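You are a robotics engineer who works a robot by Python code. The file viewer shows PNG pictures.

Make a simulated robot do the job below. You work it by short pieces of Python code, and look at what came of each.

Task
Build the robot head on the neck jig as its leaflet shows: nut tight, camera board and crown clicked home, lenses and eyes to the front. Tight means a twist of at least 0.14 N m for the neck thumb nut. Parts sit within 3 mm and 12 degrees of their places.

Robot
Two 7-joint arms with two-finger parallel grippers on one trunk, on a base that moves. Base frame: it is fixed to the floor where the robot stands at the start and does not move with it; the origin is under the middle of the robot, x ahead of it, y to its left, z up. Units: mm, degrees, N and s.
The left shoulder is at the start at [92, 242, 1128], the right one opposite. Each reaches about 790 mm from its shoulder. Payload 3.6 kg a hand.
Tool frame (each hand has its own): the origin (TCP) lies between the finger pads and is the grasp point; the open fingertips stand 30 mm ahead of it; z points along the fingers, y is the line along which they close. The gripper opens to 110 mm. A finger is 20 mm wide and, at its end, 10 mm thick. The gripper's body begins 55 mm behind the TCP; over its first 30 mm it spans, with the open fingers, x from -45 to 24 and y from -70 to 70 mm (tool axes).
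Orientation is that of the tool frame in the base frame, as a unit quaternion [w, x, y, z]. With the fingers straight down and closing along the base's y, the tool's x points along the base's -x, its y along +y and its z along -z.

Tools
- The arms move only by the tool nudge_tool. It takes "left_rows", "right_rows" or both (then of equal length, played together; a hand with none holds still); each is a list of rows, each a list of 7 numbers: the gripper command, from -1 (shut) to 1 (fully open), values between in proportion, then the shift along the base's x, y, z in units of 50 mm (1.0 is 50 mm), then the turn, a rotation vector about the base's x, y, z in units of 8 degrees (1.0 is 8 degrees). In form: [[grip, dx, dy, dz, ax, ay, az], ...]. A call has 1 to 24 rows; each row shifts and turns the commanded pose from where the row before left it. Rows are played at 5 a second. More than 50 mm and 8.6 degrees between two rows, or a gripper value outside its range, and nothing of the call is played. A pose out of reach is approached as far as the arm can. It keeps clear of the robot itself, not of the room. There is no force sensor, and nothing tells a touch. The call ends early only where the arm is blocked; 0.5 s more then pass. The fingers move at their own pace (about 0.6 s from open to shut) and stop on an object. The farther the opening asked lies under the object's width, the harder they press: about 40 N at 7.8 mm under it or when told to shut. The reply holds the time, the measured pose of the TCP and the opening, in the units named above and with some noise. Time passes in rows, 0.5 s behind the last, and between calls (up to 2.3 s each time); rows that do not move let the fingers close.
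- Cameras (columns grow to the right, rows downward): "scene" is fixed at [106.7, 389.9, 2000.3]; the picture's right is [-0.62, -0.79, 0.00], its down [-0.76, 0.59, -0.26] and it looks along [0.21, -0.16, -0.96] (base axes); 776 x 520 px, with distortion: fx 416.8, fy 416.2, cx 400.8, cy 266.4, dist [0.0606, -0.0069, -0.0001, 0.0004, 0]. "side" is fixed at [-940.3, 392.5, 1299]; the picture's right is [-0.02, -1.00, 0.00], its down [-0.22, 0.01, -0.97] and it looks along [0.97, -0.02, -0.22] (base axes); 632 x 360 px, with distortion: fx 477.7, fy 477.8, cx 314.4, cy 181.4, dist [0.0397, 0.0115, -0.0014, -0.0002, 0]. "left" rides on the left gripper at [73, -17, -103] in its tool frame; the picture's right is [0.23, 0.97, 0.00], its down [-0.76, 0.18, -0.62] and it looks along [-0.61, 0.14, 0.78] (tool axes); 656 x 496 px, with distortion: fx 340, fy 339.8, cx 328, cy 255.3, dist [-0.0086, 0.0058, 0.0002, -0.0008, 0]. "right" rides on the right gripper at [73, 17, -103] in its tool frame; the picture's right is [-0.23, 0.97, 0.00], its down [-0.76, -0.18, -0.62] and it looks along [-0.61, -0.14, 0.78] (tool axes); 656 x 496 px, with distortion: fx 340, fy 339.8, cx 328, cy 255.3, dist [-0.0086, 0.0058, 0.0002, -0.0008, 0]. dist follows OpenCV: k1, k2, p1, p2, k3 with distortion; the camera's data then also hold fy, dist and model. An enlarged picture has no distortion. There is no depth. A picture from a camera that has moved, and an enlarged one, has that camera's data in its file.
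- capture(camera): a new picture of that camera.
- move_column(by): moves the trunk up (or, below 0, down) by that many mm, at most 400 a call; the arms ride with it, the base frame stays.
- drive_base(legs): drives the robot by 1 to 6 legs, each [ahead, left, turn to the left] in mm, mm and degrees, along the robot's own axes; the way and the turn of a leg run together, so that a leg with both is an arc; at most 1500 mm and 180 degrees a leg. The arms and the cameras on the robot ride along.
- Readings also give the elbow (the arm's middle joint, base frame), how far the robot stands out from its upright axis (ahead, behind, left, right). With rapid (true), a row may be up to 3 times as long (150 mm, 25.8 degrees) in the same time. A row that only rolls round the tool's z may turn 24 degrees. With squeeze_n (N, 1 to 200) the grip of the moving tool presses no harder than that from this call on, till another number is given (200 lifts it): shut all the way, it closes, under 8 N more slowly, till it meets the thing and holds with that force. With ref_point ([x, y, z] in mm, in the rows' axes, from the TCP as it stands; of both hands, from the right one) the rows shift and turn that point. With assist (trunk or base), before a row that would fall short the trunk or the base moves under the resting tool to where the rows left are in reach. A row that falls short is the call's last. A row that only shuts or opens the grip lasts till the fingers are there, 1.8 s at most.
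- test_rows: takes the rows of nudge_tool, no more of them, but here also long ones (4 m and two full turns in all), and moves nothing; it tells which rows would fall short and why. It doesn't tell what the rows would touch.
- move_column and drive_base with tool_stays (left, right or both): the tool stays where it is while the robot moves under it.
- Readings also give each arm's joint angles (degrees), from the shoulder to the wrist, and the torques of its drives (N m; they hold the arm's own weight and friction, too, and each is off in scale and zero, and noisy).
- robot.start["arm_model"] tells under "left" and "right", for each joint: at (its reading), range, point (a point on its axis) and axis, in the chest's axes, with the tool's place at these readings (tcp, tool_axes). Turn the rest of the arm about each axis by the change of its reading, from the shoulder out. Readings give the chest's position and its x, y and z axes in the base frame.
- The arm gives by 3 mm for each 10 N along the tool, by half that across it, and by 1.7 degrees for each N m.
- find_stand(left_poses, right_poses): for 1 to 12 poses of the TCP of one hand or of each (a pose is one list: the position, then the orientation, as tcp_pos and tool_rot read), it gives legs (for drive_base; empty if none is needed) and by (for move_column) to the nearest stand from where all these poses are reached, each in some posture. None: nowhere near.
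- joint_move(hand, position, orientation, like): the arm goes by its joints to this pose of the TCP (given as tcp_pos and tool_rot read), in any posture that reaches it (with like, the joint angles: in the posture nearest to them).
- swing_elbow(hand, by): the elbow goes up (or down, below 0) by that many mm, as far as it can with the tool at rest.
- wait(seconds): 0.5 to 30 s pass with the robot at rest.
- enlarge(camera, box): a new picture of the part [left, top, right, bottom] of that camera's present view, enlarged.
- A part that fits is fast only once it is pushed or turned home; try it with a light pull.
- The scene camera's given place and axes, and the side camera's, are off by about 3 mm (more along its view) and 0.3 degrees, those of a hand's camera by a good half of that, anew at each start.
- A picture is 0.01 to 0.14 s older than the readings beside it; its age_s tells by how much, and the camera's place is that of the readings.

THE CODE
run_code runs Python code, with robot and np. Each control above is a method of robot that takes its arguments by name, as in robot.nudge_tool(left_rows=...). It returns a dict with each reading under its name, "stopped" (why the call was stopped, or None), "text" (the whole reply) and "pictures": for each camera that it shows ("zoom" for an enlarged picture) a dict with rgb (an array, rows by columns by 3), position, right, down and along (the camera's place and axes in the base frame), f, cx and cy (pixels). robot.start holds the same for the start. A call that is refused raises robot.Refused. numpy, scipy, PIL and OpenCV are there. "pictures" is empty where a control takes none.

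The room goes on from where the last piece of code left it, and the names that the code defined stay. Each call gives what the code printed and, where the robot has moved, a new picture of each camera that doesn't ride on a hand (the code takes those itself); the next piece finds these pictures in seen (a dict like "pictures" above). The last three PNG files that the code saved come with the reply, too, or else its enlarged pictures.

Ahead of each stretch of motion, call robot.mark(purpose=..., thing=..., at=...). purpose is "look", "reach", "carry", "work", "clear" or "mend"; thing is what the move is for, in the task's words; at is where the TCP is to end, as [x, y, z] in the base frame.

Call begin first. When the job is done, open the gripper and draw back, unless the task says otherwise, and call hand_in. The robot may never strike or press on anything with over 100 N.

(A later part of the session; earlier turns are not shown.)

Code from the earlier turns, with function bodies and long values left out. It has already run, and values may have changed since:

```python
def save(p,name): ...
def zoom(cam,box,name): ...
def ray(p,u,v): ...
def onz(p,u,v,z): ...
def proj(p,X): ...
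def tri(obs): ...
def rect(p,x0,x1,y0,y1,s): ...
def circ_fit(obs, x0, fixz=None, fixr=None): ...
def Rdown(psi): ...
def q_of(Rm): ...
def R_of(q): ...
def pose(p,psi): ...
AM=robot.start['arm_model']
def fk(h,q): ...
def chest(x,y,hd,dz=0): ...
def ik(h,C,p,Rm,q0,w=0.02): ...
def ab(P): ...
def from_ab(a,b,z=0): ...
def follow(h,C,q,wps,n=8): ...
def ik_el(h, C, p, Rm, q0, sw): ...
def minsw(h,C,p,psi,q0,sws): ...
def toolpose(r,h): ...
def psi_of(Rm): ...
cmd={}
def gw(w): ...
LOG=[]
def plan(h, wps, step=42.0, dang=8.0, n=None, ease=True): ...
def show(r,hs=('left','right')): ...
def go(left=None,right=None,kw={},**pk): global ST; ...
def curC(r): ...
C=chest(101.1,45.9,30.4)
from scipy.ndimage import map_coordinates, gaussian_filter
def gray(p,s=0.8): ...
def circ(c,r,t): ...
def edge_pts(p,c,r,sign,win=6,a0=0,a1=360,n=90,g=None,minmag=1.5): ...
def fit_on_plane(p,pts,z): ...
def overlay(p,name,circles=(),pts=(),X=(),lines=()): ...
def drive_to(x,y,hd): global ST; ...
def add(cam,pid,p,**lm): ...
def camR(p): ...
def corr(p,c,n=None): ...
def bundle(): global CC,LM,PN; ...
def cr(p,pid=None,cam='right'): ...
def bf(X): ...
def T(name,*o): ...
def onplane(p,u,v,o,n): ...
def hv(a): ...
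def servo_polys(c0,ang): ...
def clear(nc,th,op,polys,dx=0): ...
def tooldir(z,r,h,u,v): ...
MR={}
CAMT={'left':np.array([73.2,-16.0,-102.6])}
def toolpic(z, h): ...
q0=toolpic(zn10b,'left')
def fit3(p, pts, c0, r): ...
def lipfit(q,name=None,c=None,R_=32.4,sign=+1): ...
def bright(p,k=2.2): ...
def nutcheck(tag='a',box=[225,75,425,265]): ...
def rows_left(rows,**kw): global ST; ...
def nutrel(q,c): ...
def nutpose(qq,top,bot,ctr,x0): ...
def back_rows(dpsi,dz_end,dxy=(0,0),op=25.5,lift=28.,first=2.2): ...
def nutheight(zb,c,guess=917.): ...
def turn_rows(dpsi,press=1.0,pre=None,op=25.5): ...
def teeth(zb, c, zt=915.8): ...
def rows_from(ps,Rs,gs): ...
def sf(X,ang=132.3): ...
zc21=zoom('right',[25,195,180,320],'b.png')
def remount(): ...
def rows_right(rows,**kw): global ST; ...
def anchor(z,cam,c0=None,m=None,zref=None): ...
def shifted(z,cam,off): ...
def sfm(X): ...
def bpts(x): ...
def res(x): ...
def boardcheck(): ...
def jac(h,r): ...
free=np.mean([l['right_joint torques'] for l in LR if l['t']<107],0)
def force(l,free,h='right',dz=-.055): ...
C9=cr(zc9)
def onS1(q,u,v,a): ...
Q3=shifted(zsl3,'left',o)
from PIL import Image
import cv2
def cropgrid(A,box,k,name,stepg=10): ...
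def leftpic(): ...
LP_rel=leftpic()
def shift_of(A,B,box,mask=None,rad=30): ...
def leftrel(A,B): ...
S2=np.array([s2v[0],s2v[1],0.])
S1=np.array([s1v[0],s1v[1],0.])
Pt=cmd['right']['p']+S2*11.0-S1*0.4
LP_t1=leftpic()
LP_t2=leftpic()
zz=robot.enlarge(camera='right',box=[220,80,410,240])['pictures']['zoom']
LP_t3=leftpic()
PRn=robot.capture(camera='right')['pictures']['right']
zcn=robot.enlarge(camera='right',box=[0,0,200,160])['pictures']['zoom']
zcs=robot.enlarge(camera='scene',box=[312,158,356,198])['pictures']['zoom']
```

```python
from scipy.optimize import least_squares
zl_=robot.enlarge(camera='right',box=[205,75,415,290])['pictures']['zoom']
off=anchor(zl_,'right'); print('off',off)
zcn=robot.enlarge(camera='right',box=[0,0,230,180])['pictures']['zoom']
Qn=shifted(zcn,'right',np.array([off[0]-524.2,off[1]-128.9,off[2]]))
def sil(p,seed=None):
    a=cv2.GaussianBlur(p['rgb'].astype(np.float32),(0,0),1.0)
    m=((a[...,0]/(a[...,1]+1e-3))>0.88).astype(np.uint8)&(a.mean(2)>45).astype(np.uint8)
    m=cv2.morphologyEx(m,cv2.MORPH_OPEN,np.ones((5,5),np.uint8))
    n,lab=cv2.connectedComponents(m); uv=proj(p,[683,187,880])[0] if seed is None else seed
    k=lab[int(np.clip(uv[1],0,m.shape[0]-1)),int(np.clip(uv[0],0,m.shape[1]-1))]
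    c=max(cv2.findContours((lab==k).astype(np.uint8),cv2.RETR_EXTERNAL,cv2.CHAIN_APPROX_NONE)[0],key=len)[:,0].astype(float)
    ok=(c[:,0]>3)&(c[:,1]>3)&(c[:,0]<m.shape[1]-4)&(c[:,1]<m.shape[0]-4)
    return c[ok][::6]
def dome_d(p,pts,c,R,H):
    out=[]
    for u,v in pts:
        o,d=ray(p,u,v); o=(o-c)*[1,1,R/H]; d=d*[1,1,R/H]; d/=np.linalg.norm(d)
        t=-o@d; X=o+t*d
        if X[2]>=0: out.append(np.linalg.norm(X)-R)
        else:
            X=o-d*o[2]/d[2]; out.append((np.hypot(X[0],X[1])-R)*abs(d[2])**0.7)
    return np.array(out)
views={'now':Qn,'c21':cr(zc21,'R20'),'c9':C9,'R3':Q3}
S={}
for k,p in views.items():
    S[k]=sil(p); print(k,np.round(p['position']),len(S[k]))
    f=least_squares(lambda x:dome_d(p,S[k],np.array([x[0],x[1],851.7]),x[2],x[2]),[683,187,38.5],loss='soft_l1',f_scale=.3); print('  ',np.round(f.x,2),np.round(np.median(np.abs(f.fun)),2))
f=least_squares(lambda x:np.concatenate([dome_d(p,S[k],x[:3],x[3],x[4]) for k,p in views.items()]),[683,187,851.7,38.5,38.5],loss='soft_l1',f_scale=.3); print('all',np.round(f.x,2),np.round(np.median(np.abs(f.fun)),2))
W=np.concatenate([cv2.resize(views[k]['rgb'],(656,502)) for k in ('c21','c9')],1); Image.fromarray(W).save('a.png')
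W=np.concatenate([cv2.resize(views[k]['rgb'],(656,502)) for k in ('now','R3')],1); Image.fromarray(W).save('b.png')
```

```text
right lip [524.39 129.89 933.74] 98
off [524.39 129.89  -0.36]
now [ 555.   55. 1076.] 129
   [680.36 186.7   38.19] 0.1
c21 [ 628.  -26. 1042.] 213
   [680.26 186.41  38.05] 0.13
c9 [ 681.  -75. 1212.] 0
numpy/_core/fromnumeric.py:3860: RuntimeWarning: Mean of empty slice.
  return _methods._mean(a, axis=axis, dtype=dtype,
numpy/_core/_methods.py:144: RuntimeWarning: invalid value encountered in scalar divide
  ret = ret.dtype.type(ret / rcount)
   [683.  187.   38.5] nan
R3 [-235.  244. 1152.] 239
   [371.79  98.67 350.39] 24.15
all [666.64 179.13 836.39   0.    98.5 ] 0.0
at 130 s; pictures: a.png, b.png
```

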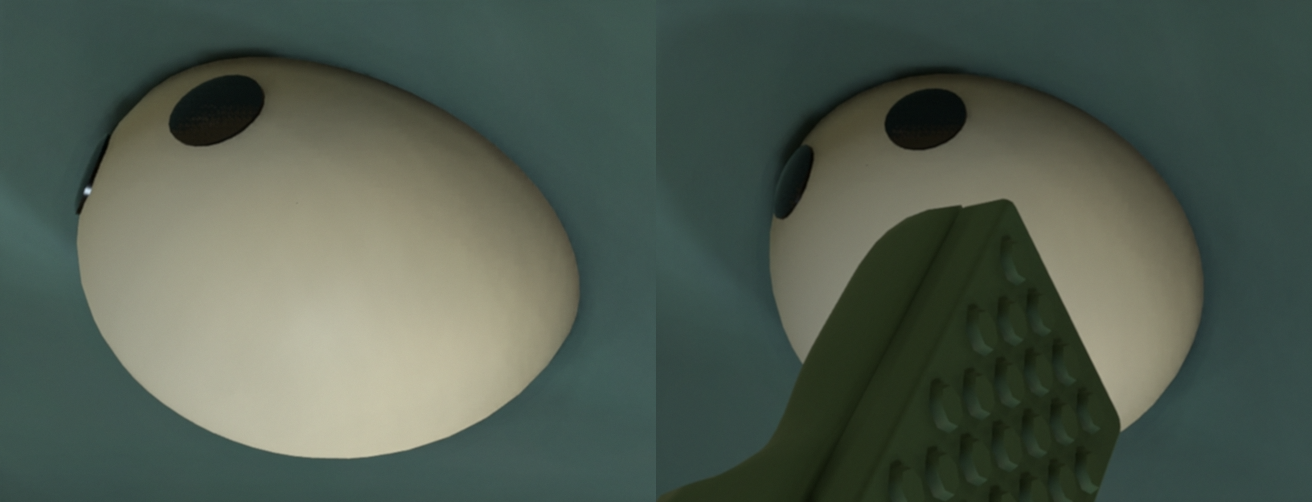

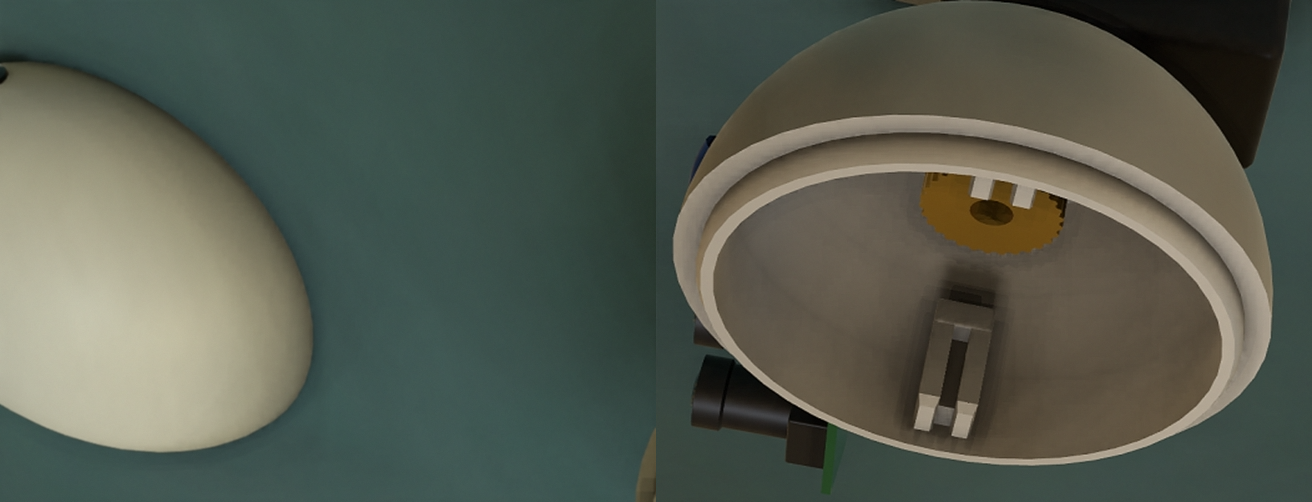

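```python
def onsphere(p,u,v,c,R):
    o,d=ray(p,u,v); oc=o-c; b=oc@d; disc=b*b-(oc@oc-R*R); t=-b-np.sqrt(max(disc,0)); X=o+t*d-c
    return np.degrees(np.arctan2(X[1],X[0])),X[2],disc
S9=sil(C9,seed=(200,150)); S9=S9[(S9[:,1]<180)|(S9[:,0]>470)|(S9[:,0]<135)]
f=least_squares(lambda x:dome_d(C9,S9,np.array([x[0],x[1],851.7]),38.1,38.1),[680,187],loss='cauchy',f_scale=.3); c9=np.r_[f.x,851.7]; print('c9',c9,np.median(abs(f.fun)))
print('c9 A',onsphere(C9,269,119,c9,38.7),'B',onsphere(C9,138.5,182,c9,38.7))
print('c21 A',onsphere(views['c21'],217,110,np.array([680.26,186.41,851.7]),38.7))
Qs=corr(zcs,CC['scene']); Ss=sil(Qs,seed=(380,200)); Ss=Ss[Ss[:,1]<330]; Ss=Ss[(Ss[:,0]>215)&(Ss[:,0]<560)]
Ss=Ss[np.abs(np.hypot(Ss[:,0]-387,Ss[:,1]-268)-166)<10]
f=least_squares(lambda x:dome_d(Qs,Ss,np.array([x[0],x[1],851.7]),x[2],x[2]),[683,187,38],loss='cauchy',f_scale=.3); cs=np.r_[f.x[:2],851.7]; print('scene',f.x)
for uv in ((309,123),(436,114)):
    X=onz(Qs,*uv,851.7+13)-cs; print(np.degrees(np.arctan2(X[1],X[0])),np.hypot(X[0],X[1]))
CC0=np.array([680.3,186.5,851.7]); print('ab',ab(CC0))
```

```text
c9 [681.38 187.62 851.7 ] 0.23578150048215035
c9 A (np.float64(-56.089056159112225), np.float64(11.737682195637944), np.float64(659.3607864999794)) B (np.float64(-11.92233495313736), np.float64(13.045352277767734), np.float64(142.64872172666946))
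c21 A (np.float64(-56.993887904331636), np.float64(12.474565486183565), np.float64(577.9960015854595))
scene [680.6  187.39  38.39]
-9.509918516126518 36.70250117984825
-56.58255684679144 36.393734508285895
ab [ 63.2  143.31 851.7 ]
at 130 s; pictures: none, as the robot has not moved
```

```python
zq=robot.enlarge(camera='right',box=[0,150,260,350])['pictures']['zoom']; save(zq,'a.png')
Qq=shifted(zq,'right',np.array([off[0]-524.2,off[1]-128.9,off[2]]))
Sc=corr(robot.capture(camera='scene')['pictures']['scene'],CC['scene'])
# overlay the assumed right edge of the leaflet
E=np.array([from_ab(-30,69+(216-69)*t,847+(1116-847)*t) for t in np.linspace(0,1,30)])
from PIL import ImageDraw
def draw(p,X,name,col=(255,0,0)):
    im=Image.fromarray(p['rgb']); d=ImageDraw.Draw(im)
    for u,v in proj(p,X): d.ellipse([u-1.5,v-1.5,u+1.5,v+1.5],fill=col)
    im.save(name)
draw(Qq,E[:18],'a.png')
zq2=corr(robot.enlarge(camera='scene',box=[265,150,385,240])['pictures']['zoom'],CC['scene']); draw(zq2,E,'b.png')
def body_clear(p,psi,w):
    Rm=Rdown(psi); Ef=np.array([from_ab(-30,69+(216-69)*t,847+(1116-847)*t) for t in np.linspace(0,1,200)]); L=(Ef-p)@Rm
    def dbox(lo,hi): return np.linalg.norm(np.maximum(np.maximum(np.array(lo)-L,L-np.array(hi)),0),axis=1).min()
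    return min(dbox([-45,-72,-200],[30,72,-55]),dbox([-12,-w/2-18,-55],[12,w/2+18,30]),dbox([40,-15,-150],[105,50,-80]))
Pc=np.array([680.3,186.5,882.0]); Ppre=Pc+[0,0,46]
P1=cmd['right']['p']+[0,0,24]
wps=[(cmd['right']['p']+[0,0,11],-47.4,gw(40)),(P1,-42,gw(45)),(from_ab(30,10,1000),-12,gw(70)),(from_ab(72,70,980),28,gw(100)),(from_ab(72,125,950),50,gw(100)),(Ppre,56.5,gw(100))]
rows,Qe=plan('right',wps); print(len(rows))
p=cmd['right']['p'].copy(); psi=cmd['right']['psi']
for rw in rows:
    p=p+np.array(rw[1:4])*50; psi+=rw[6]*8; print(np.round(ab(p)),round(psi),round((rw[0]+1)*55),'clear',round(body_clear(p,psi,(rw[0]+1)*55)))
print('grasp',body_clear(Pc,56.5,100))
print(robot.test_rows(right_rows=rows+[[rows[-1][0],0,0,-46/50,0,0,0]])['text'])
```

```text
15
[ -9. -17. 987.] -46 42 clear 95
[ -4. -14. 997.] -38 48 clear 95
[  6.  -7. 998.] -31 55 clear 89
[ 16.   0. 999.] -23 61 clear 84
[  26.    7. 1000.] -15 67 clear 80
[ 34.  16. 998.] -8 73 clear 73
[ 42.  28. 994.] 0 79 clear 64
[ 50.  39. 990.] 7 84 clear 57
[ 58.  50. 987.] 15 90 clear 51
[ 66.  62. 983.] 22 96 clear 47
[ 72.  75. 977.] 30 100 clear 43
[ 72.  94. 967.] 38 100 clear 36
[ 72. 113. 957.] 45 100 clear 33
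[ 68. 133. 941.] 53 100 clear 23
[ 63. 143. 928.] 56 100 clear 17
grasp 16.86765466310178
every row is in reach
at 130 s; pictures: scene, side, a.png, b.png
```

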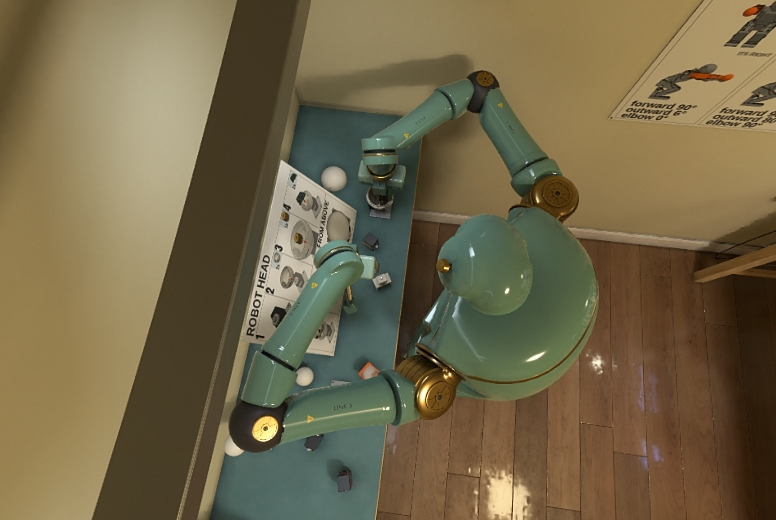

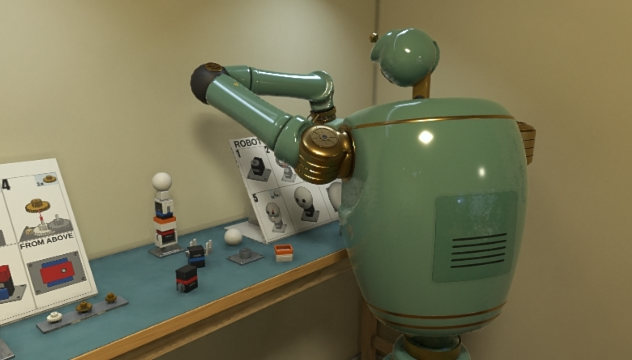

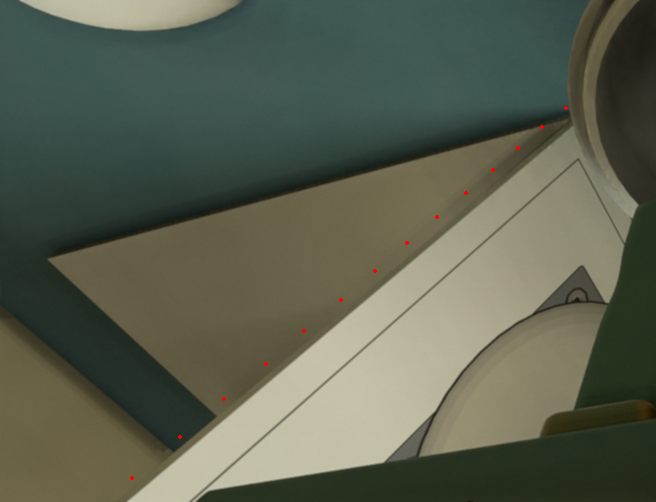

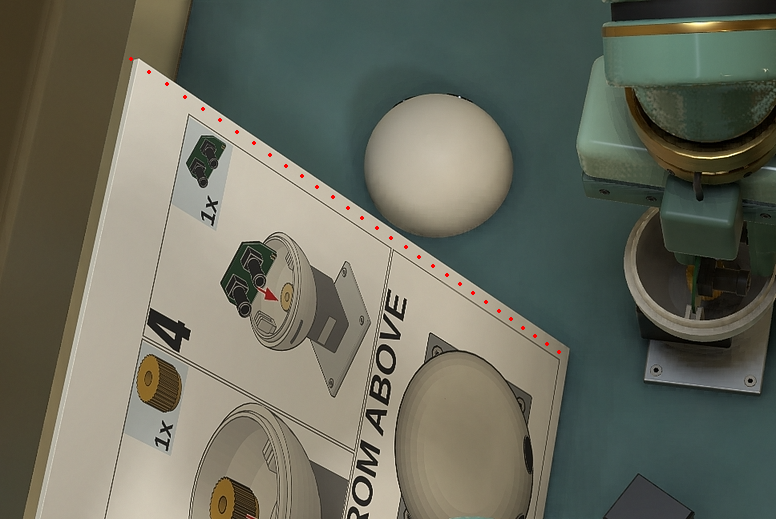

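```python
def plane_of(p,uv1,uv2):
    o,d1=ray(p,*uv1); _,d2=ray(p,*uv2); n=np.cross(d1,d2); n/=np.linalg.norm(n); return n,n@o
n1,d1=plane_of(zq2,(140,59),(568,348)); n2,d2=plane_of(Qq,(135,501),(570,124))
for z_ in (855,900,950,1000,1050,1116):
    X=np.linalg.solve(np.array([n1,n2,[0,0,1]]),[d1,d2,z_]); print(np.round(ab(X),1))
print('foot corner',np.round(ab(onz(Qq,48,259,854)),1))
for uv in ((578,150),(597,58),(583,195)):
    for z_ in (1030,1060,1090): 
        X=onz(zq2,*uv,z_)-cmd['right']['p']; print(uv,z_,np.round(X@Rdown(-47.4),1))
q0=np.array(LOG[-1]['right_joint angles']); C=chest(LOG[-1])
for sw in (70,80,90,100):
    q,e,pts=ik_el('right',C,cmd['right']['p'],Rdown(-47.4),q0,sw); q2,e2,pts2=ik_el('right',C,Pc,Rdown(50),q0,sw)
    print(sw,np.round(ab(pts[3])),np.round(q),'->',np.round(ab(pts2[3])),np.round(q2),round(e2,1))
```

```text
[-30.5  63.3 855. ]
[-30.6  88.6 900. ]
[-30.6 116.7 950. ]
[ -30.6  144.8 1000. ]
[ -30.7  172.9 1050. ]
[ -30.7  210.  1116. ]
foot corner [-28.3 254.8 854. ]
(578, 150) 1030 [ -2.4 -61.6 -57.6]
(578, 150) 1060 [-17.1 -55.9 -87.6]
(578, 150) 1090 [ -31.8  -50.2 -117.6]
(597, 58) 1030 [ 43.2 -61.7 -57.6]
(597, 58) 1060 [ 27.1 -55.9 -87.6]
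(597, 58) 1090 [  11.   -50.2 -117.6]
(583, 195) 1030 [-23.3 -55.4 -57.6]
(583, 195) 1060 [-37.4 -49.9 -87.6]
(583, 195) 1090 [ -51.4  -44.4 -117.6]
Traceback (most recent call last):
  File "code141", line 10, in <module>
    q0=np.array(LOG[-1]['right_joint angles']); C=chest(LOG[-1])
                                                  ~~~~~^^^^^^^^^
TypeError: chest() missing 2 required positional arguments: 'y' and 'hd'
at 130 s; pictures: none, as the robot has not moved
```

```python
C=(np.array(LOG[-1]['chest position']),np.array(LOG[-1]['chest axes']).T)
for sw in (70,80,90,100):
    q,e,pts=ik_el('right',C,cmd['right']['p'],Rdown(-47.4),q0,sw); q2,e2,pts2=ik_el('right',C,Pc,Rdown(56.5),q0,sw)
    print(sw,np.round(ab(pts[3])),np.round(q),'->',np.round(ab(pts2[3])),np.round(q2),round(e2,1))
print(ab(np.array(LOG[-1]['right_elbow'])), q0, np.array(AM['right']['range']).T)
```

```text
70 [ 170. -236. 1224.] [ 124.   30. -110.  110. -101.   91.  111.] -> [  91. -138. 1133.] [ 105.    8. -111.   52. -101.   91.  -26.] 0.0
80 [ 181. -235. 1186.] [ 115.   32.  -99.  110. -112.  102.  108.] -> [  96. -141. 1116.] [ 101.    9. -101.   52. -113.   97.  -28.] 0.0
90 [ 185. -232. 1146.] [ 106.   33.  -88.  110. -123.  113.  104.] -> [  97. -143. 1098.] [  97.   10.  -91.   52. -125.  103.  -30.] 0.0
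100 [ 182. -228. 1107.] [  96.   32.  -77.  110. -136.  126.   96.] -> [  95. -144. 1080.] [  92.   10.  -82.   52. -136.  109.  -34.] 0.0
[ 186.19 -233.1  1137.  ] [ 103.3   32.9  -85.5  110.  -125.5  116.5  102.2] [[ -66.  -23. -147.    2. -164. -164. -172.]
 [ 170.  147.  147.  144.  164.  164.  172.]]
at 130 s; pictures: none, as the robot has not moved
```

```python
robot.mark(purpose='clear',thing='camera board: let go',at=[517.0,121.8,984.0])
r=rows_right([[gw(38),0,0,0,0,0,0]])
robot.mark(purpose='reach',thing='crown',at=[680.3,186.5,882.0])
P_=cmd['right']['p'].copy()
wps=[(P_+[0,0,12],-46,gw(42)),(P_+[0,0,25],-38,gw(50)),(from_ab(30,10,1000),-10,gw(72)),(from_ab(70,70,980),28,gw(96)),(from_ab(68,125,950),50,gw(96)),(Ppre,56.5,gw(96))]
r=go(right=wps,dang=8.3)
LP_t4=leftpic(); leftrel(LP_rel,LP_t4)
Image.fromarray(np.clip(LP_t4*2.2,0,255).astype(np.uint8)).save('a.png')
PRc=robot.capture(camera='right')['pictures']['right']; save(PRc,'b.png')
```

```text
t 131.3 stopped None
right tcp [516.5 121.5 972.9] cmd [516.98 121.75 972.4 ] psi 312.4/312.6 z [ -0.1    0.05 -57.3 ] w 37.7 
   q [103.4, 32.9, -85.2, 110.1, -125.6, 116.4, 102.3] tq [15.14, -0.88, 6.44, -0.28, -0.26, 0.21, 0.01] elbow ab [ 186.19 -233.1  1137.  ]
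t 134.8 stopped None
right tcp [679.6 184.9 928.8] cmd [680.3 186.5 928. ] psi 56.6/56.5 z [  0.1    0.05 -57.3 ] w 95.7 
   q [106.1, 10.3, -101.8, 53.8, -111.3, 100.7, -28.9] tq [19.05, -0.43, 4.24, -1.53, -0.19, 0.23, -0.01] elbow ab [  95.37 -146.24 1145.5 ]
lens tip [-0.06 -1.  ] 0.912
block [ 0.83 -2.23] 0.924
posts [ 0.27 -1.55] 0.976
at 135 s; pictures: scene, side, a.png, b.png
```

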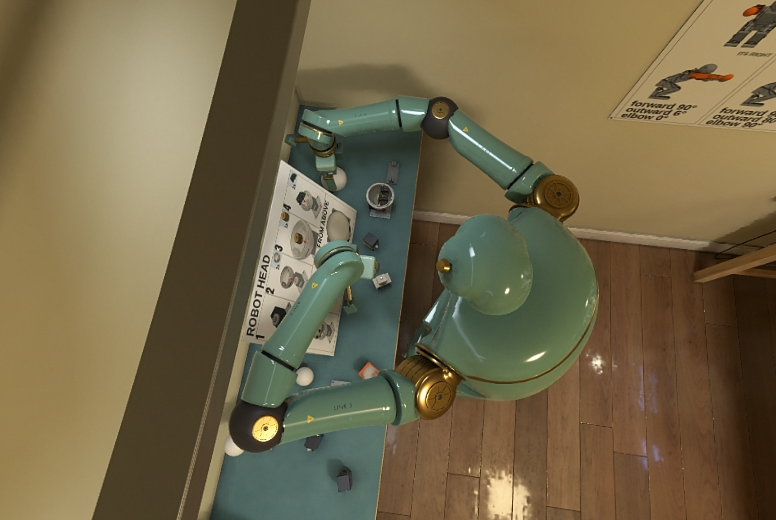

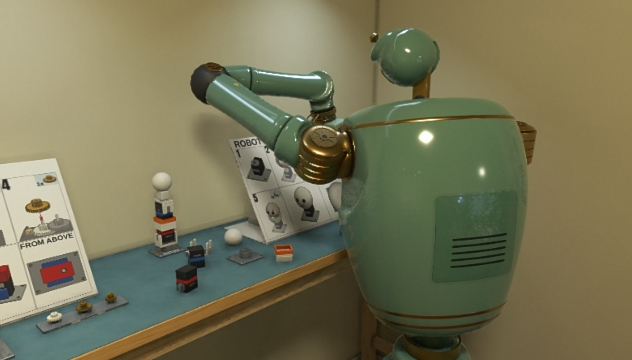

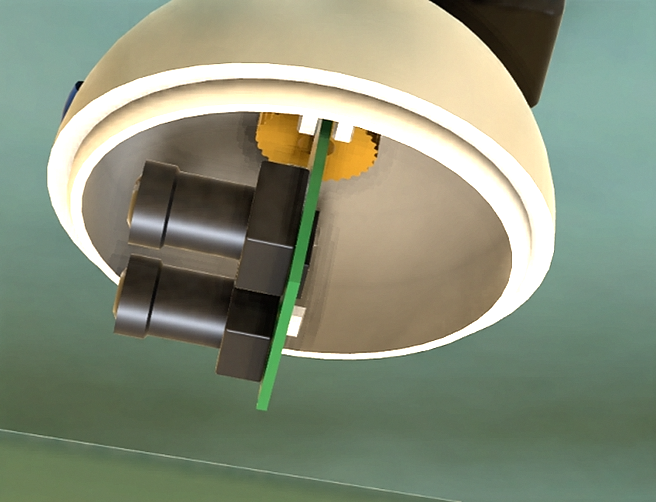

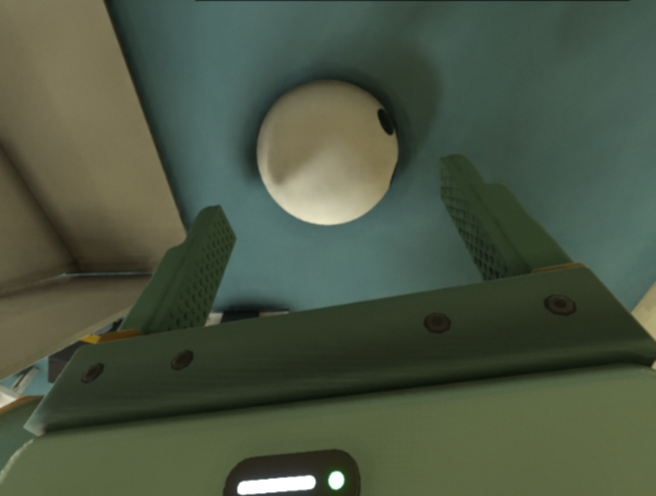

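```python
def avgzoom(cam,box,n=4):
    zs=[robot.enlarge(camera=cam,box=box)['pictures']['zoom'] for _ in range(n)]
    z=dict(zs[0]); z['rgb']=np.mean([q['rgb'].astype(float) for q in zs],0).round().astype(np.uint8); return z
def intool(z,cam='right'):
    # camera expressed in its tool frame, but with z flipped upward and y flipped (so that heights are up)
    q=corr(z,CC[cam]); Rt=camR(q)@MR[cam].T; t=q['position']-Rt@CAMT[cam]; return q,Rt,t
zc30=avgzoom('right',[235,65,425,240]); q,Rt,t=intool(zc30); print('cam-based tcp',t,psi_of(Rt),Rt[:,2])
def sil2(p,c,R,H=None,win=8,n=160,thr=0.0):
    # sub-pixel outline by hue, near the modelled one
    a=cv2.GaussianBlur(p['rgb'].astype(np.float32),(0,0),1.0); h=a[...,0]-0.80*a[...,1]
    uv0=proj(p,c+[0,0,R*.4])[0]; out=[]
    for th in np.linspace(0,2*np.pi,n,endpoint=False):
        dv=np.array([np.cos(th),np.sin(th)]); lo,hi=0,700
        for _ in range(18):
            m=(lo+hi)/2
            if dome_d(p,[uv0+dv*m],c,R,H or R)[0]<0: lo=m
            else: hi=m
        s=np.arange(-win,win,.25); P=uv0+dv*(lo+s[:,None])
        if P.min()<2 or P[:,0].max()>h.shape[1]-3 or P[:,1].max()>h.shape[0]-3: continue
        v=map_coordinates(h,[P[:,1],P[:,0]],order=1); d=-np.gradient(v,.25); i=d.argmax()
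        if 0<i<len(s)-1 and d[i]>thr: out.append(P[i])
    return np.array(out)
from scipy.ndimage import map_coordinates
pts=sil(q,seed=(300,260))
f=least_squares(lambda x:dome_d(q,pts,np.array([x[0],x[1],851.7]),x[2],x[2]),[680,186,38.1],loss='cauchy',f_scale=.3); print('z fixed',f.x,np.median(abs(f.fun)))
c=np.r_[f.x[:2],851.7]; pts=sil2(q,c,f.x[2],thr=.8)
f=least_squares(lambda x:dome_d(q,pts,np.array([x[0],x[1],851.7]),x[2],x[2]),f.x,loss='cauchy',f_scale=.2); print('z fixed',f.x,np.median(abs(f.fun)),len(pts))
for R_ in (38.0,38.5):
    f2=least_squares(lambda x:dome_d(q,pts,x,R_,R_),c,loss='cauchy',f_scale=.2); print('R',R_,f2.x,np.median(abs(f2.fun)),'tool',(f2.x-t)@Rt)
draw_=Image.fromarray(q['rgb']); d=ImageDraw.Draw(draw_)
for u,v in pts: d.ellipse([u-1,v-1,u+1,v+1],fill=(255,0,0))
draw_.save('a.png')
```

```text
cam-based tcp [679.55 186.22 928.15] 56.49644567058648 [ 0.  0. -1.]
z fixed [680.4  188.58  37.94] 0.1380914417829402
z fixed [680.81 188.77  38.15] 0.037066326613032094 156
R 38.0 [681.01 188.97 852.4 ] 0.03679002386860626 tool [ 2.89 -0.58 75.76]
R 38.5 [680.31 188.31 850.02] 0.037126302747512524 tool [ 1.95 -0.82 78.13]
at 135 s; pictures: a.png
```

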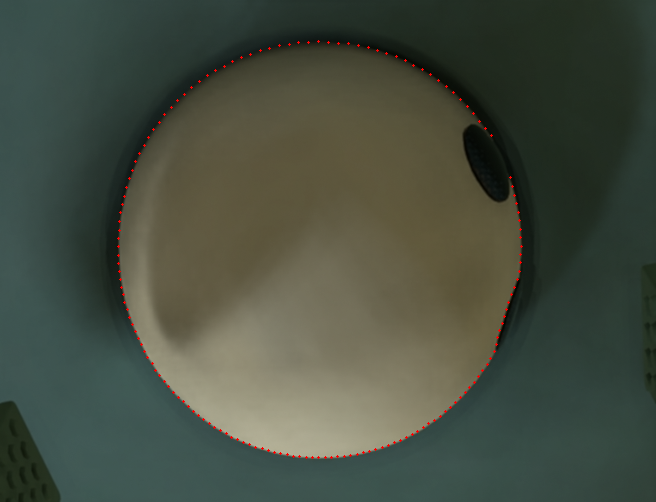

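```python
print('eye B',onsphere(q,486.5,163,np.r_[f.x[:2],851.7],38.7))
dxy=Rt@np.array([2.4,-0.65,0]); Pg=np.array([680.3+dxy[0],186.5+dxy[1],883.6]); print(Pg)
robot.mark(purpose='reach',thing='crown',at=[float(x) for x in Pg])
r=go(right=[(Pg+[0,0,22],None,gw(92)),(Pg,None,gw(88))],step=16)
zc31=avgzoom('right',[190,70,470,300]); q,Rt,t=intool(zc31); print('cam-based tcp',t,psi_of(Rt)); save(zc31,'a.png')
def crown_in_tool(z,guess,R_=38.2,name=None):
    q,Rt,t=intool(z); c=t+Rt@np.array(guess,float)
    for win in (16,6):
        pts=sil2(q,c,R_,win=win,thr=.8,n=200)
        f2=least_squares(lambda x:dome_d(q,pts,x,R_,R_),c,loss='cauchy',f_scale=.15); c=f2.x
    print('crown',np.round(c,2),'tool',np.round((c-t)@Rt,2),'med',np.round(np.median(abs(f2.fun)),3),len(pts))
    if name:
        im=Image.fromarray(q['rgb']); d=ImageDraw.Draw(im)
        for (u,v),e in zip(pts,f2.fun): d.ellipse([u-1,v-1,u+1,v+1],fill=(255,0,0) if abs(e)<.3 else (0,0,255))
        im.save(name)
    return (c-t)@Rt,q,Rt,t
ct,q,Rt,t=crown_in_tool(zc31,[0,0,32],name='a.png')
```

```text
eye B (np.float64(-7.800118010430114), np.float64(14.275599978774608), np.float64(243.33876438206062))
[681.08 188.86 883.6 ]
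t 135.9 stopped None
right tcp [680.9 188.  883.9] cmd [681.08 188.86 883.6 ] psi 56.5/56.5 z [  0.16  -0.05 -57.3 ] w 88.5 
   q [101.3, 8.8, -102.1, 50.9, -111.9, 96.4, -28.0] tq [19.65, -0.1, 4.64, -0.69, -0.25, 0.07, 0.04] elbow ab [  94.23 -141.35 1119.7 ]
cam-based tcp [680.35 187.31 883.81] 56.58657585008677
crown [680.86 186.92 851.4 ] tool [ 0.01  0.6  32.41] med 0.044 195
at 136 s; pictures: scene, side, a.png
```

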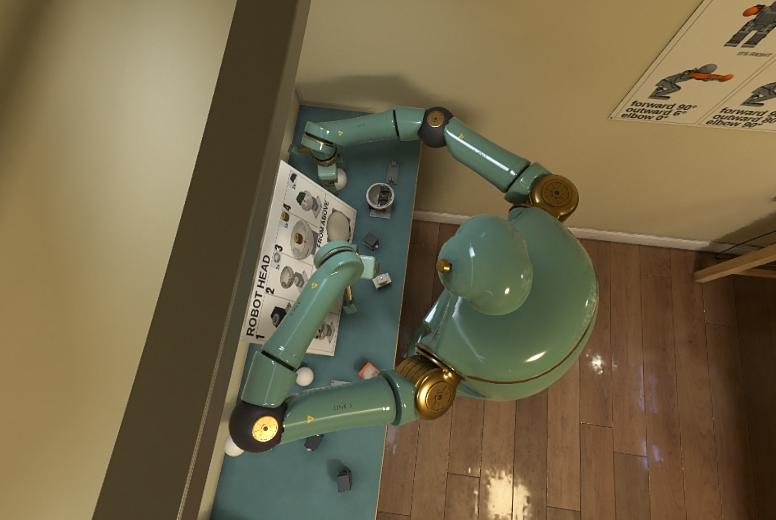

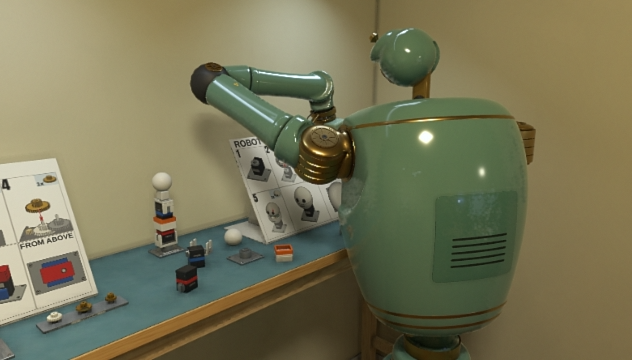

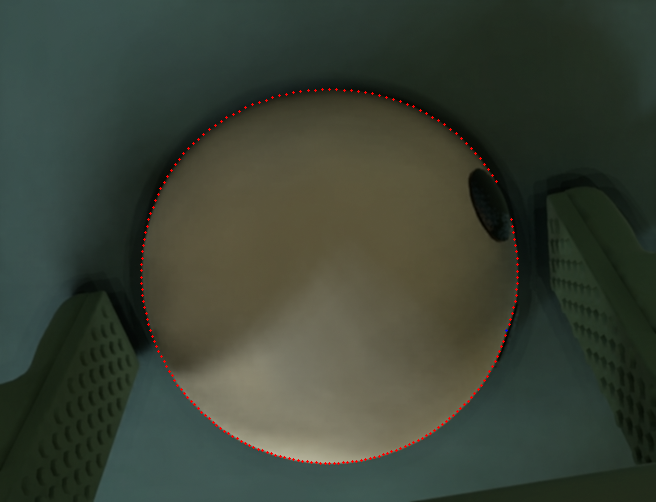

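```python
r=rows_right([[-1,0,0,0,0,0,0]],squeeze_n=25)
zc32=avgzoom('right',[190,70,470,300]); ct,q,Rt,t=crown_in_tool(zc32,ct,name='a.png')
ze=avgzoom('right',[365,125,445,235]); bright(ze,2.5).save('b.png')
```

```text
t 137.2 stopped None
right tcp [681.3 187.8 884.3] cmd [681.08 188.86 883.6 ] psi 56.5/56.5 z [  0.1    0.05 -57.3 ] w 73.8 
   q [101.3, 8.9, -102.0, 51.0, -111.9, 96.3, -28.0] tq [19.71, -0.73, 4.0, -1.11, -0.18, 0.22, 0.02] elbow ab [  94.35 -137.46 1121.1 ]
crown [680.47 186.99 852.3 ] tool [-0.63  0.14 32.76] med 0.048 188
at 137 s; pictures: scene, side, a.png, b.png
```

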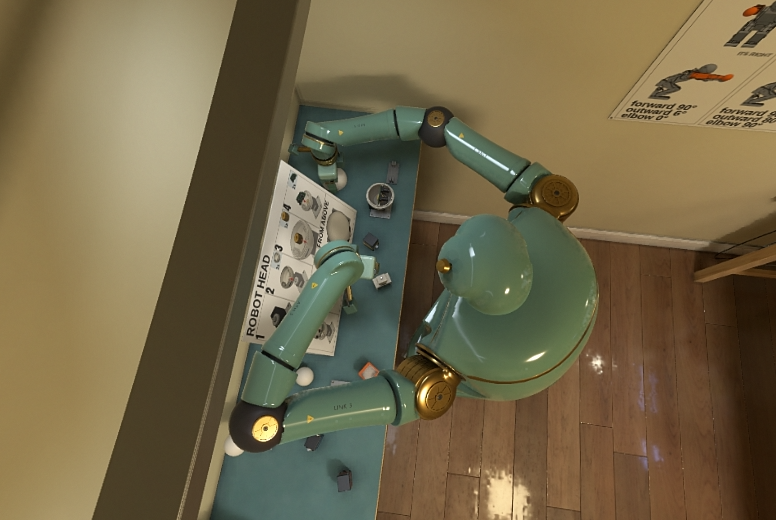

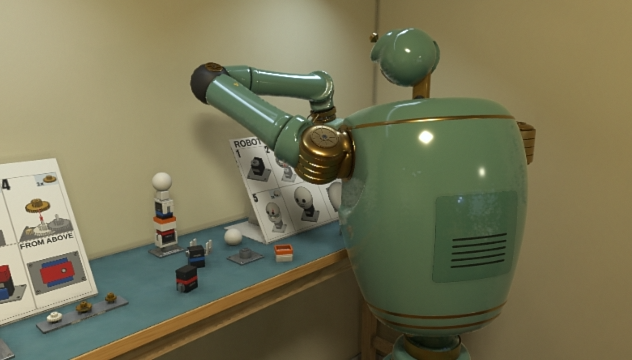

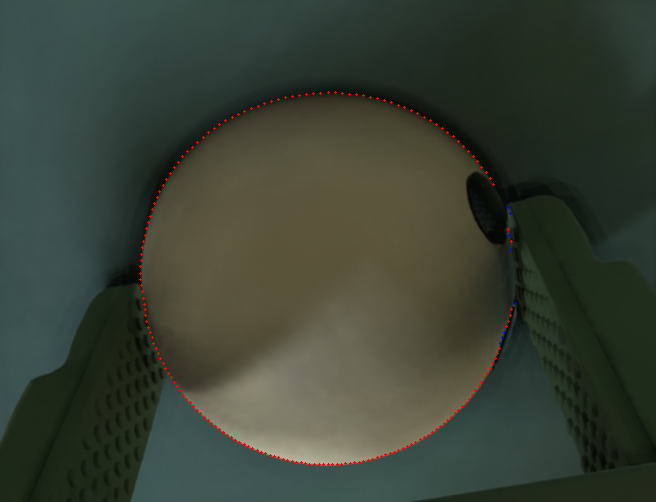

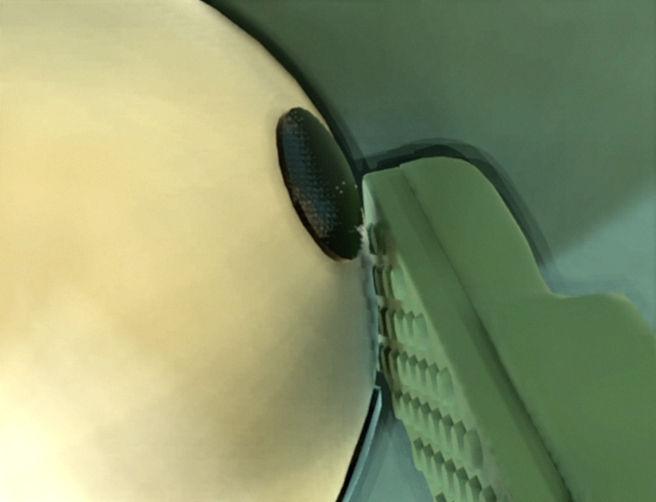

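```python
CT=ct.copy()
Ph=np.array([524.96,128.94,993.0])
robot.mark(purpose='carry',thing='crown',at=[525.0,128.9,962.0])
P_=cmd['right']['p'].copy()
wps=[(P_+[0,0,25],56.5,-1),(from_ab(70,122,950),46,-1),(from_ab(66,70,992),20,-1),(from_ab(30,15,1004),-16,-1),(Ph+[2,-1,8],-42,-1),(Ph,-47.4,-1)]
rows,Qe=plan('right',wps,dang=8.3,step=36)
p=cmd['right']['p'].copy(); psi=cmd['right']['psi']
for rw in rows:
    p=p+np.array(rw[1:4])*50; psi+=rw[6]*8; print(np.round(ab(p)),round(psi),'clear',round(body_clear(p,psi,76)),'to axis',round(np.hypot(*(p-Ph)[:2])),'rim z',round(p[2]-32.8))
r=go(right=wps,dang=8.3,step=36)
zc33=avgzoom('right',[190,40,470,300]); ct,q,Rt,t=crown_in_tool(zc33,ct,name='a.png')
zl33=avgzoom('left',[225,225,325,335]); bright(zl33,1.8).save('b.png')
```

```text
[ 62. 146. 901.] 56 clear 16 to axis 167 rim z 868
[ 66. 133. 931.] 51 clear 22 to axis 158 rim z 898
[ 70. 116. 955.] 43 clear 30 to axis 145 rim z 922
[ 68. 101. 967.] 35 clear 38 to axis 131 rim z 934
[ 67.  85. 980.] 27 clear 48 to axis 118 rim z 947
[ 66.  69. 992.] 20 clear 56 to axis 105 rim z 959
[ 58.  57. 995.] 12 clear 57 to axis 91 rim z 962
[ 50.  45. 997.] 4 clear 59 to axis 77 rim z 965
[  42.   33. 1000.] -4 clear 64 to axis 64 rim z 967
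[  34.   21. 1003.] -12 clear 70 to axis 50 rim z 970
[  25.   12. 1004.] -20 clear 73 to axis 37 rim z 971
[  14.    6. 1003.] -28 clear 74 to axis 25 rim z 970
[   3.   -1. 1002.] -36 clear 75 to axis 12 rim z 969
[ -6.  -6. 999.] -43 clear 76 to axis 2 rim z 966
[ -8.  -6. 993.] -47 clear 73 to axis 0 rim z 960
t 140.5 stopped None
right tcp [524.7 127.5 993.5] cmd [524.96 128.94 993.  ] psi 312.6/312.6 z [  0.1   -0.05 -57.3 ] w 73.8 
   q [107.0, 31.4, -85.6, 106.8, -123.3, 117.6, 99.9] tq [15.77, -0.26, 6.35, -0.56, -0.29, 0.23, -0.04] elbow ab [ 180.53 -227.58 1156.2 ]
crown [524.3  128.7  961.72] tool [-0.56  0.11 32.65] med 0.061 182
at 140 s; pictures: scene, side, a.png, b.png
```

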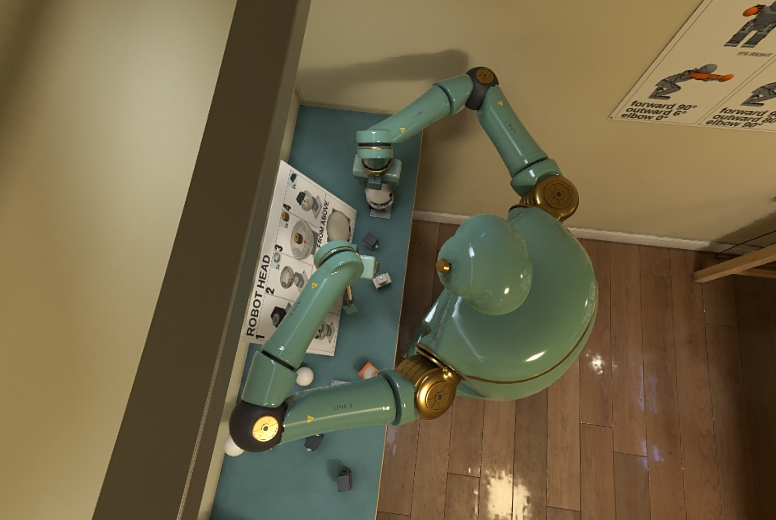

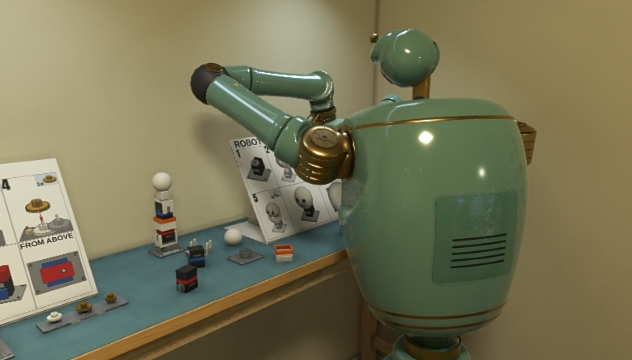

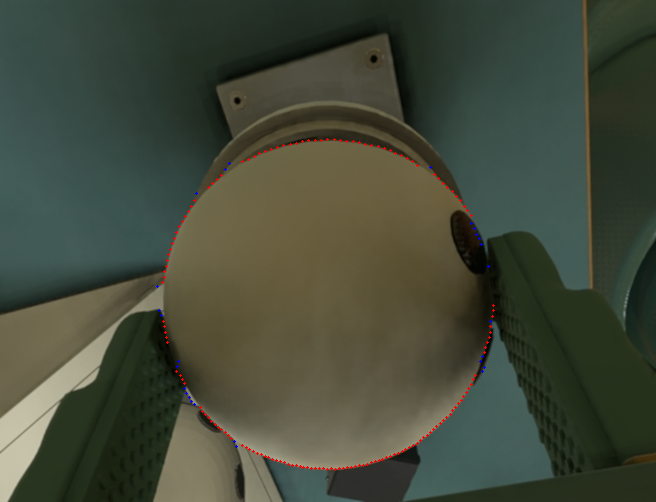

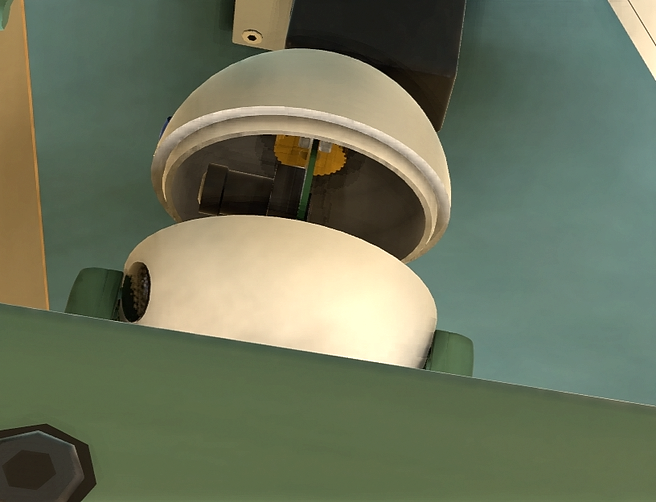

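```python
# calibrate the bowl's outer circle on an earlier anchored picture
Qb=shifted(zl_,'right',np.array([off[0]-524.2,off[1]-128.9,off[2]]))
AX=np.array([524.2,128.9])
def circ_fit(q,c,R_,a0,a1,sign,free=('x','y'),wins=(10,4),n=70,minmag=1.0):
    c=np.array(c,float); g=gray(q)
    for win in wins:
        pts=edge_pts(q,c,R_,sign,win=win,a0=a0,a1=a1,n=n,g=g,minmag=minmag)
        def unpack(x):
            cc=c.copy(); RR=R_
            for k,v in zip(free,x):
                if k=='R': RR=v
                else: cc['xyz'.index(k)]=v
            return cc,RR
        def res(x):
            cc,RR=unpack(x); return np.array([np.hypot(*(onz(q,u,v,cc[2])-cc)[:2])-RR for u,v in pts])
        f=least_squares(res,[R_ if k=='R' else c['xyz'.index(k)] for k in free],loss='cauchy',f_scale=.12); c,R_=unpack(f.x)
    return c,R_,np.median(abs(f.fun)),pts
c,R_,e,pts=circ_fit(Qb,[*AX,930.1],38.3,-47-100,-47+100,0,free=('z','R')); print('shoulder',c,R_,e,len(pts)); overlay(Qb,'a.png',circles=[(c,R_)],pts=pts)
SHZ,SHR=c[2],R_
zr33=avgzoom('right',[240,60,400,190]); q33,Rt,t=intool(zr33)
c,R_,e,pts=circ_fit(q33,[*AX,SHZ],SHR,-47-60,-47+60,0); print('bowl now',c,e,len(pts)); overlay(q33,'b.png',circles=[(c,R_)],pts=pts)
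cw=t+Rt@ct; print('crown - bowl',sfm(cw-c))
```

```text
shoulder [524.2  128.9  930.19] 38.31164476977151 0.08749312416725985 59
bowl now [523.61 129.37 930.19] 0.036222270926508315 63
crown - bowl [-0.96 -0.05 31.53]
at 140 s; pictures: a.png, b.png
```

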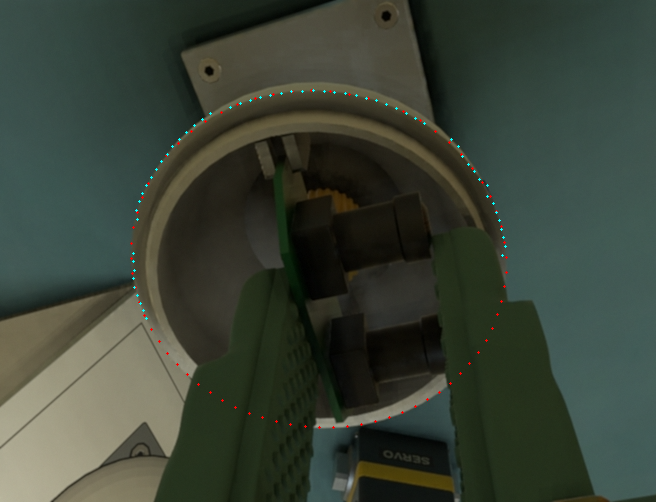

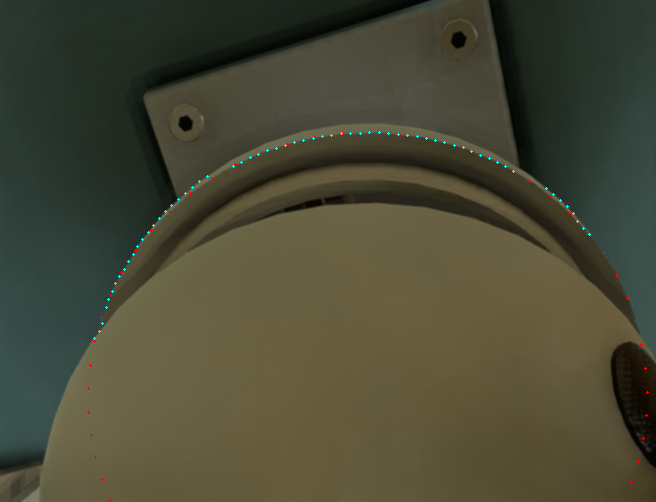

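```python
Pl=cmd['right']['p']+0.8*S1; Pl[2]=968.0
r=go(right=[(Pl+[0,0,15],None,-1),(Pl,None,-1)],step=9)
print('F',np.round(force(LOG[-1],free),1))
def crown_vs_bowl():
    global ct
    z=avgzoom('right',[190,40,470,300]); ct,q,Rt,t=crown_in_tool(z,ct,R_=38.3)
    zr=avgzoom('right',[235,70,415,210]); q,Rt,t=intool(zr)
    bright(zr,2.0).save('a.png')
    zl=avgzoom('left',[235,235,310,305]); bright(zl,1.6).save('b.png')
    return zr,zl,q,Rt,t
zr34,zl34,q34,Rt,t=crown_vs_bowl()
c,R_,e,pts=circ_fit(q34,[*AX,SHZ],SHR,-47-55,-47+55,0); print('bowl now',c,e,len(pts)); overlay(q34,'c.png',circles=[(c,R_)],pts=pts)
cw=t+Rt@ct; print('crown - bowl',sfm(cw-c))
```

```text
t 141.6 stopped None
right tcp [524.2 128.7 967.8] cmd [524.42 129.53 968.  ] psi 312.6/312.6 z [ -0.05  -0.1  -57.3 ] w 73.8 
   q [103.9, 31.5, -86.6, 107.5, -125.1, 115.1, 101.5] tq [15.48, -0.73, 6.45, -0.02, -0.26, 0.16, 0.02] elbow ab [ 180.19 -226.52 1137.5 ]
F [-0.2  0.1  0.6]
crown [523.74 129.52 936.04] tool [-0.73  0.09 32.99] med 0.065 175
bowl now [523.55 129.41 930.19] 0.021534429574003866 67
crown - bowl [-0.04 -0.21  5.85]
at 142 s; pictures: scene, side, a.png, b.png, c.png
```

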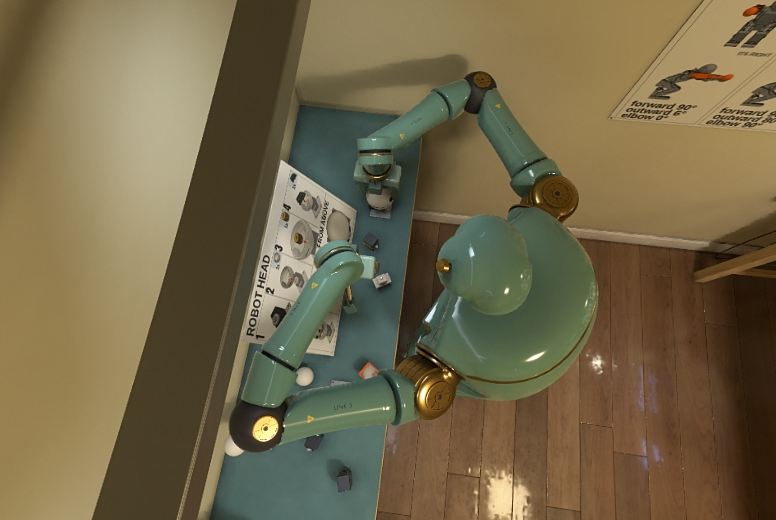

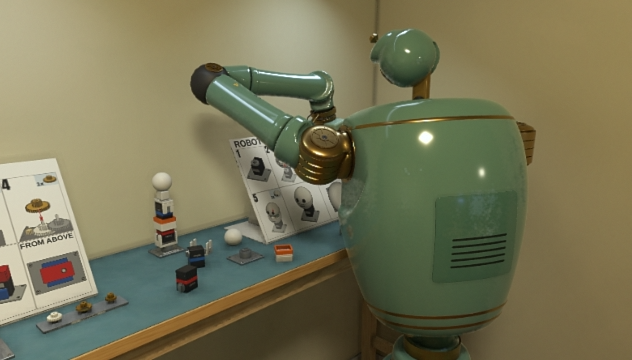

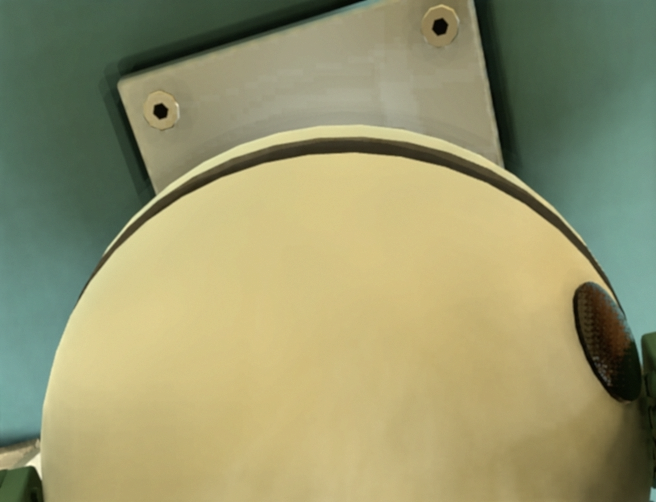

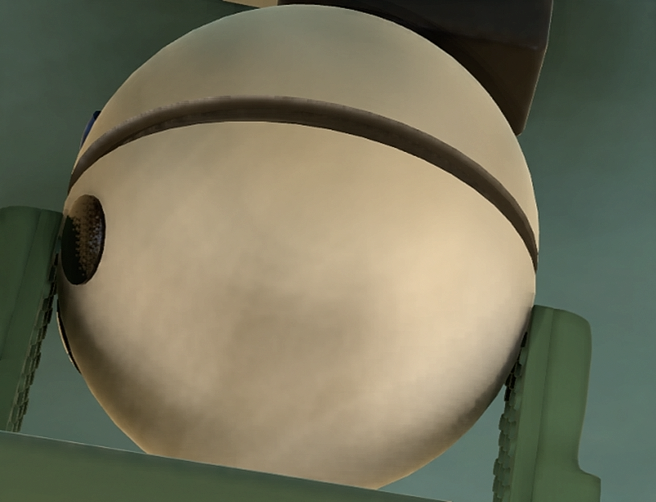

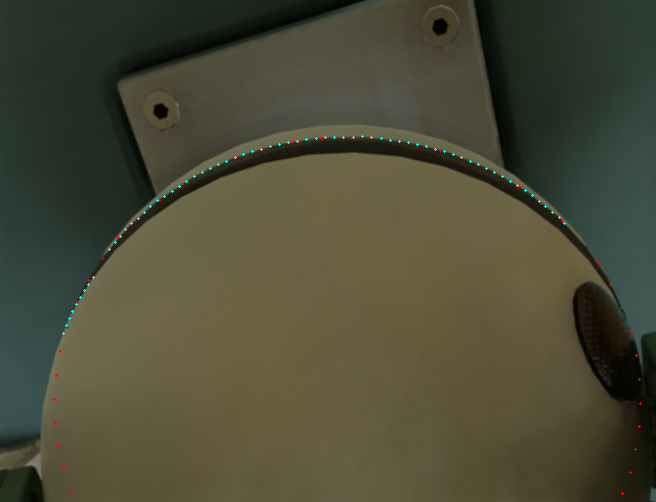

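```python
robot.mark(purpose='work',thing='crown: press home till it clicks',at=[524.4,129.4,962.0])
Pl=cmd['right']['p']+0.15*S2
r=go(right=[((Pl[0],Pl[1],954.5),None,-1)],n=6)
print('F',np.round(force(LOG[-1],free),1))
zr35,zl35,q35,Rt,t=crown_vs_bowl()
```

```text
t 143.1 stopped None
right tcp [524.9 128.4 962.2] cmd [524.31 129.43 954.5 ] psi 312.8/312.6 z [  0.32  -0.14 -57.3 ] w 73.9 
   q [103.1, 31.5, -86.9, 107.5, -125.8, 114.4, 101.7] tq [8.4, -1.48, 1.24, 0.23, -0.08, -0.33, 0.07] elbow ab [ 180.06 -225.1  1134.7 ]
F [ -0.9   3.2 -18.2]
crown [524.53 128.37 931.02] tool [-0.19  0.14 31.72] med 0.185 176
at 143 s; pictures: scene, side, a.png, b.png
```

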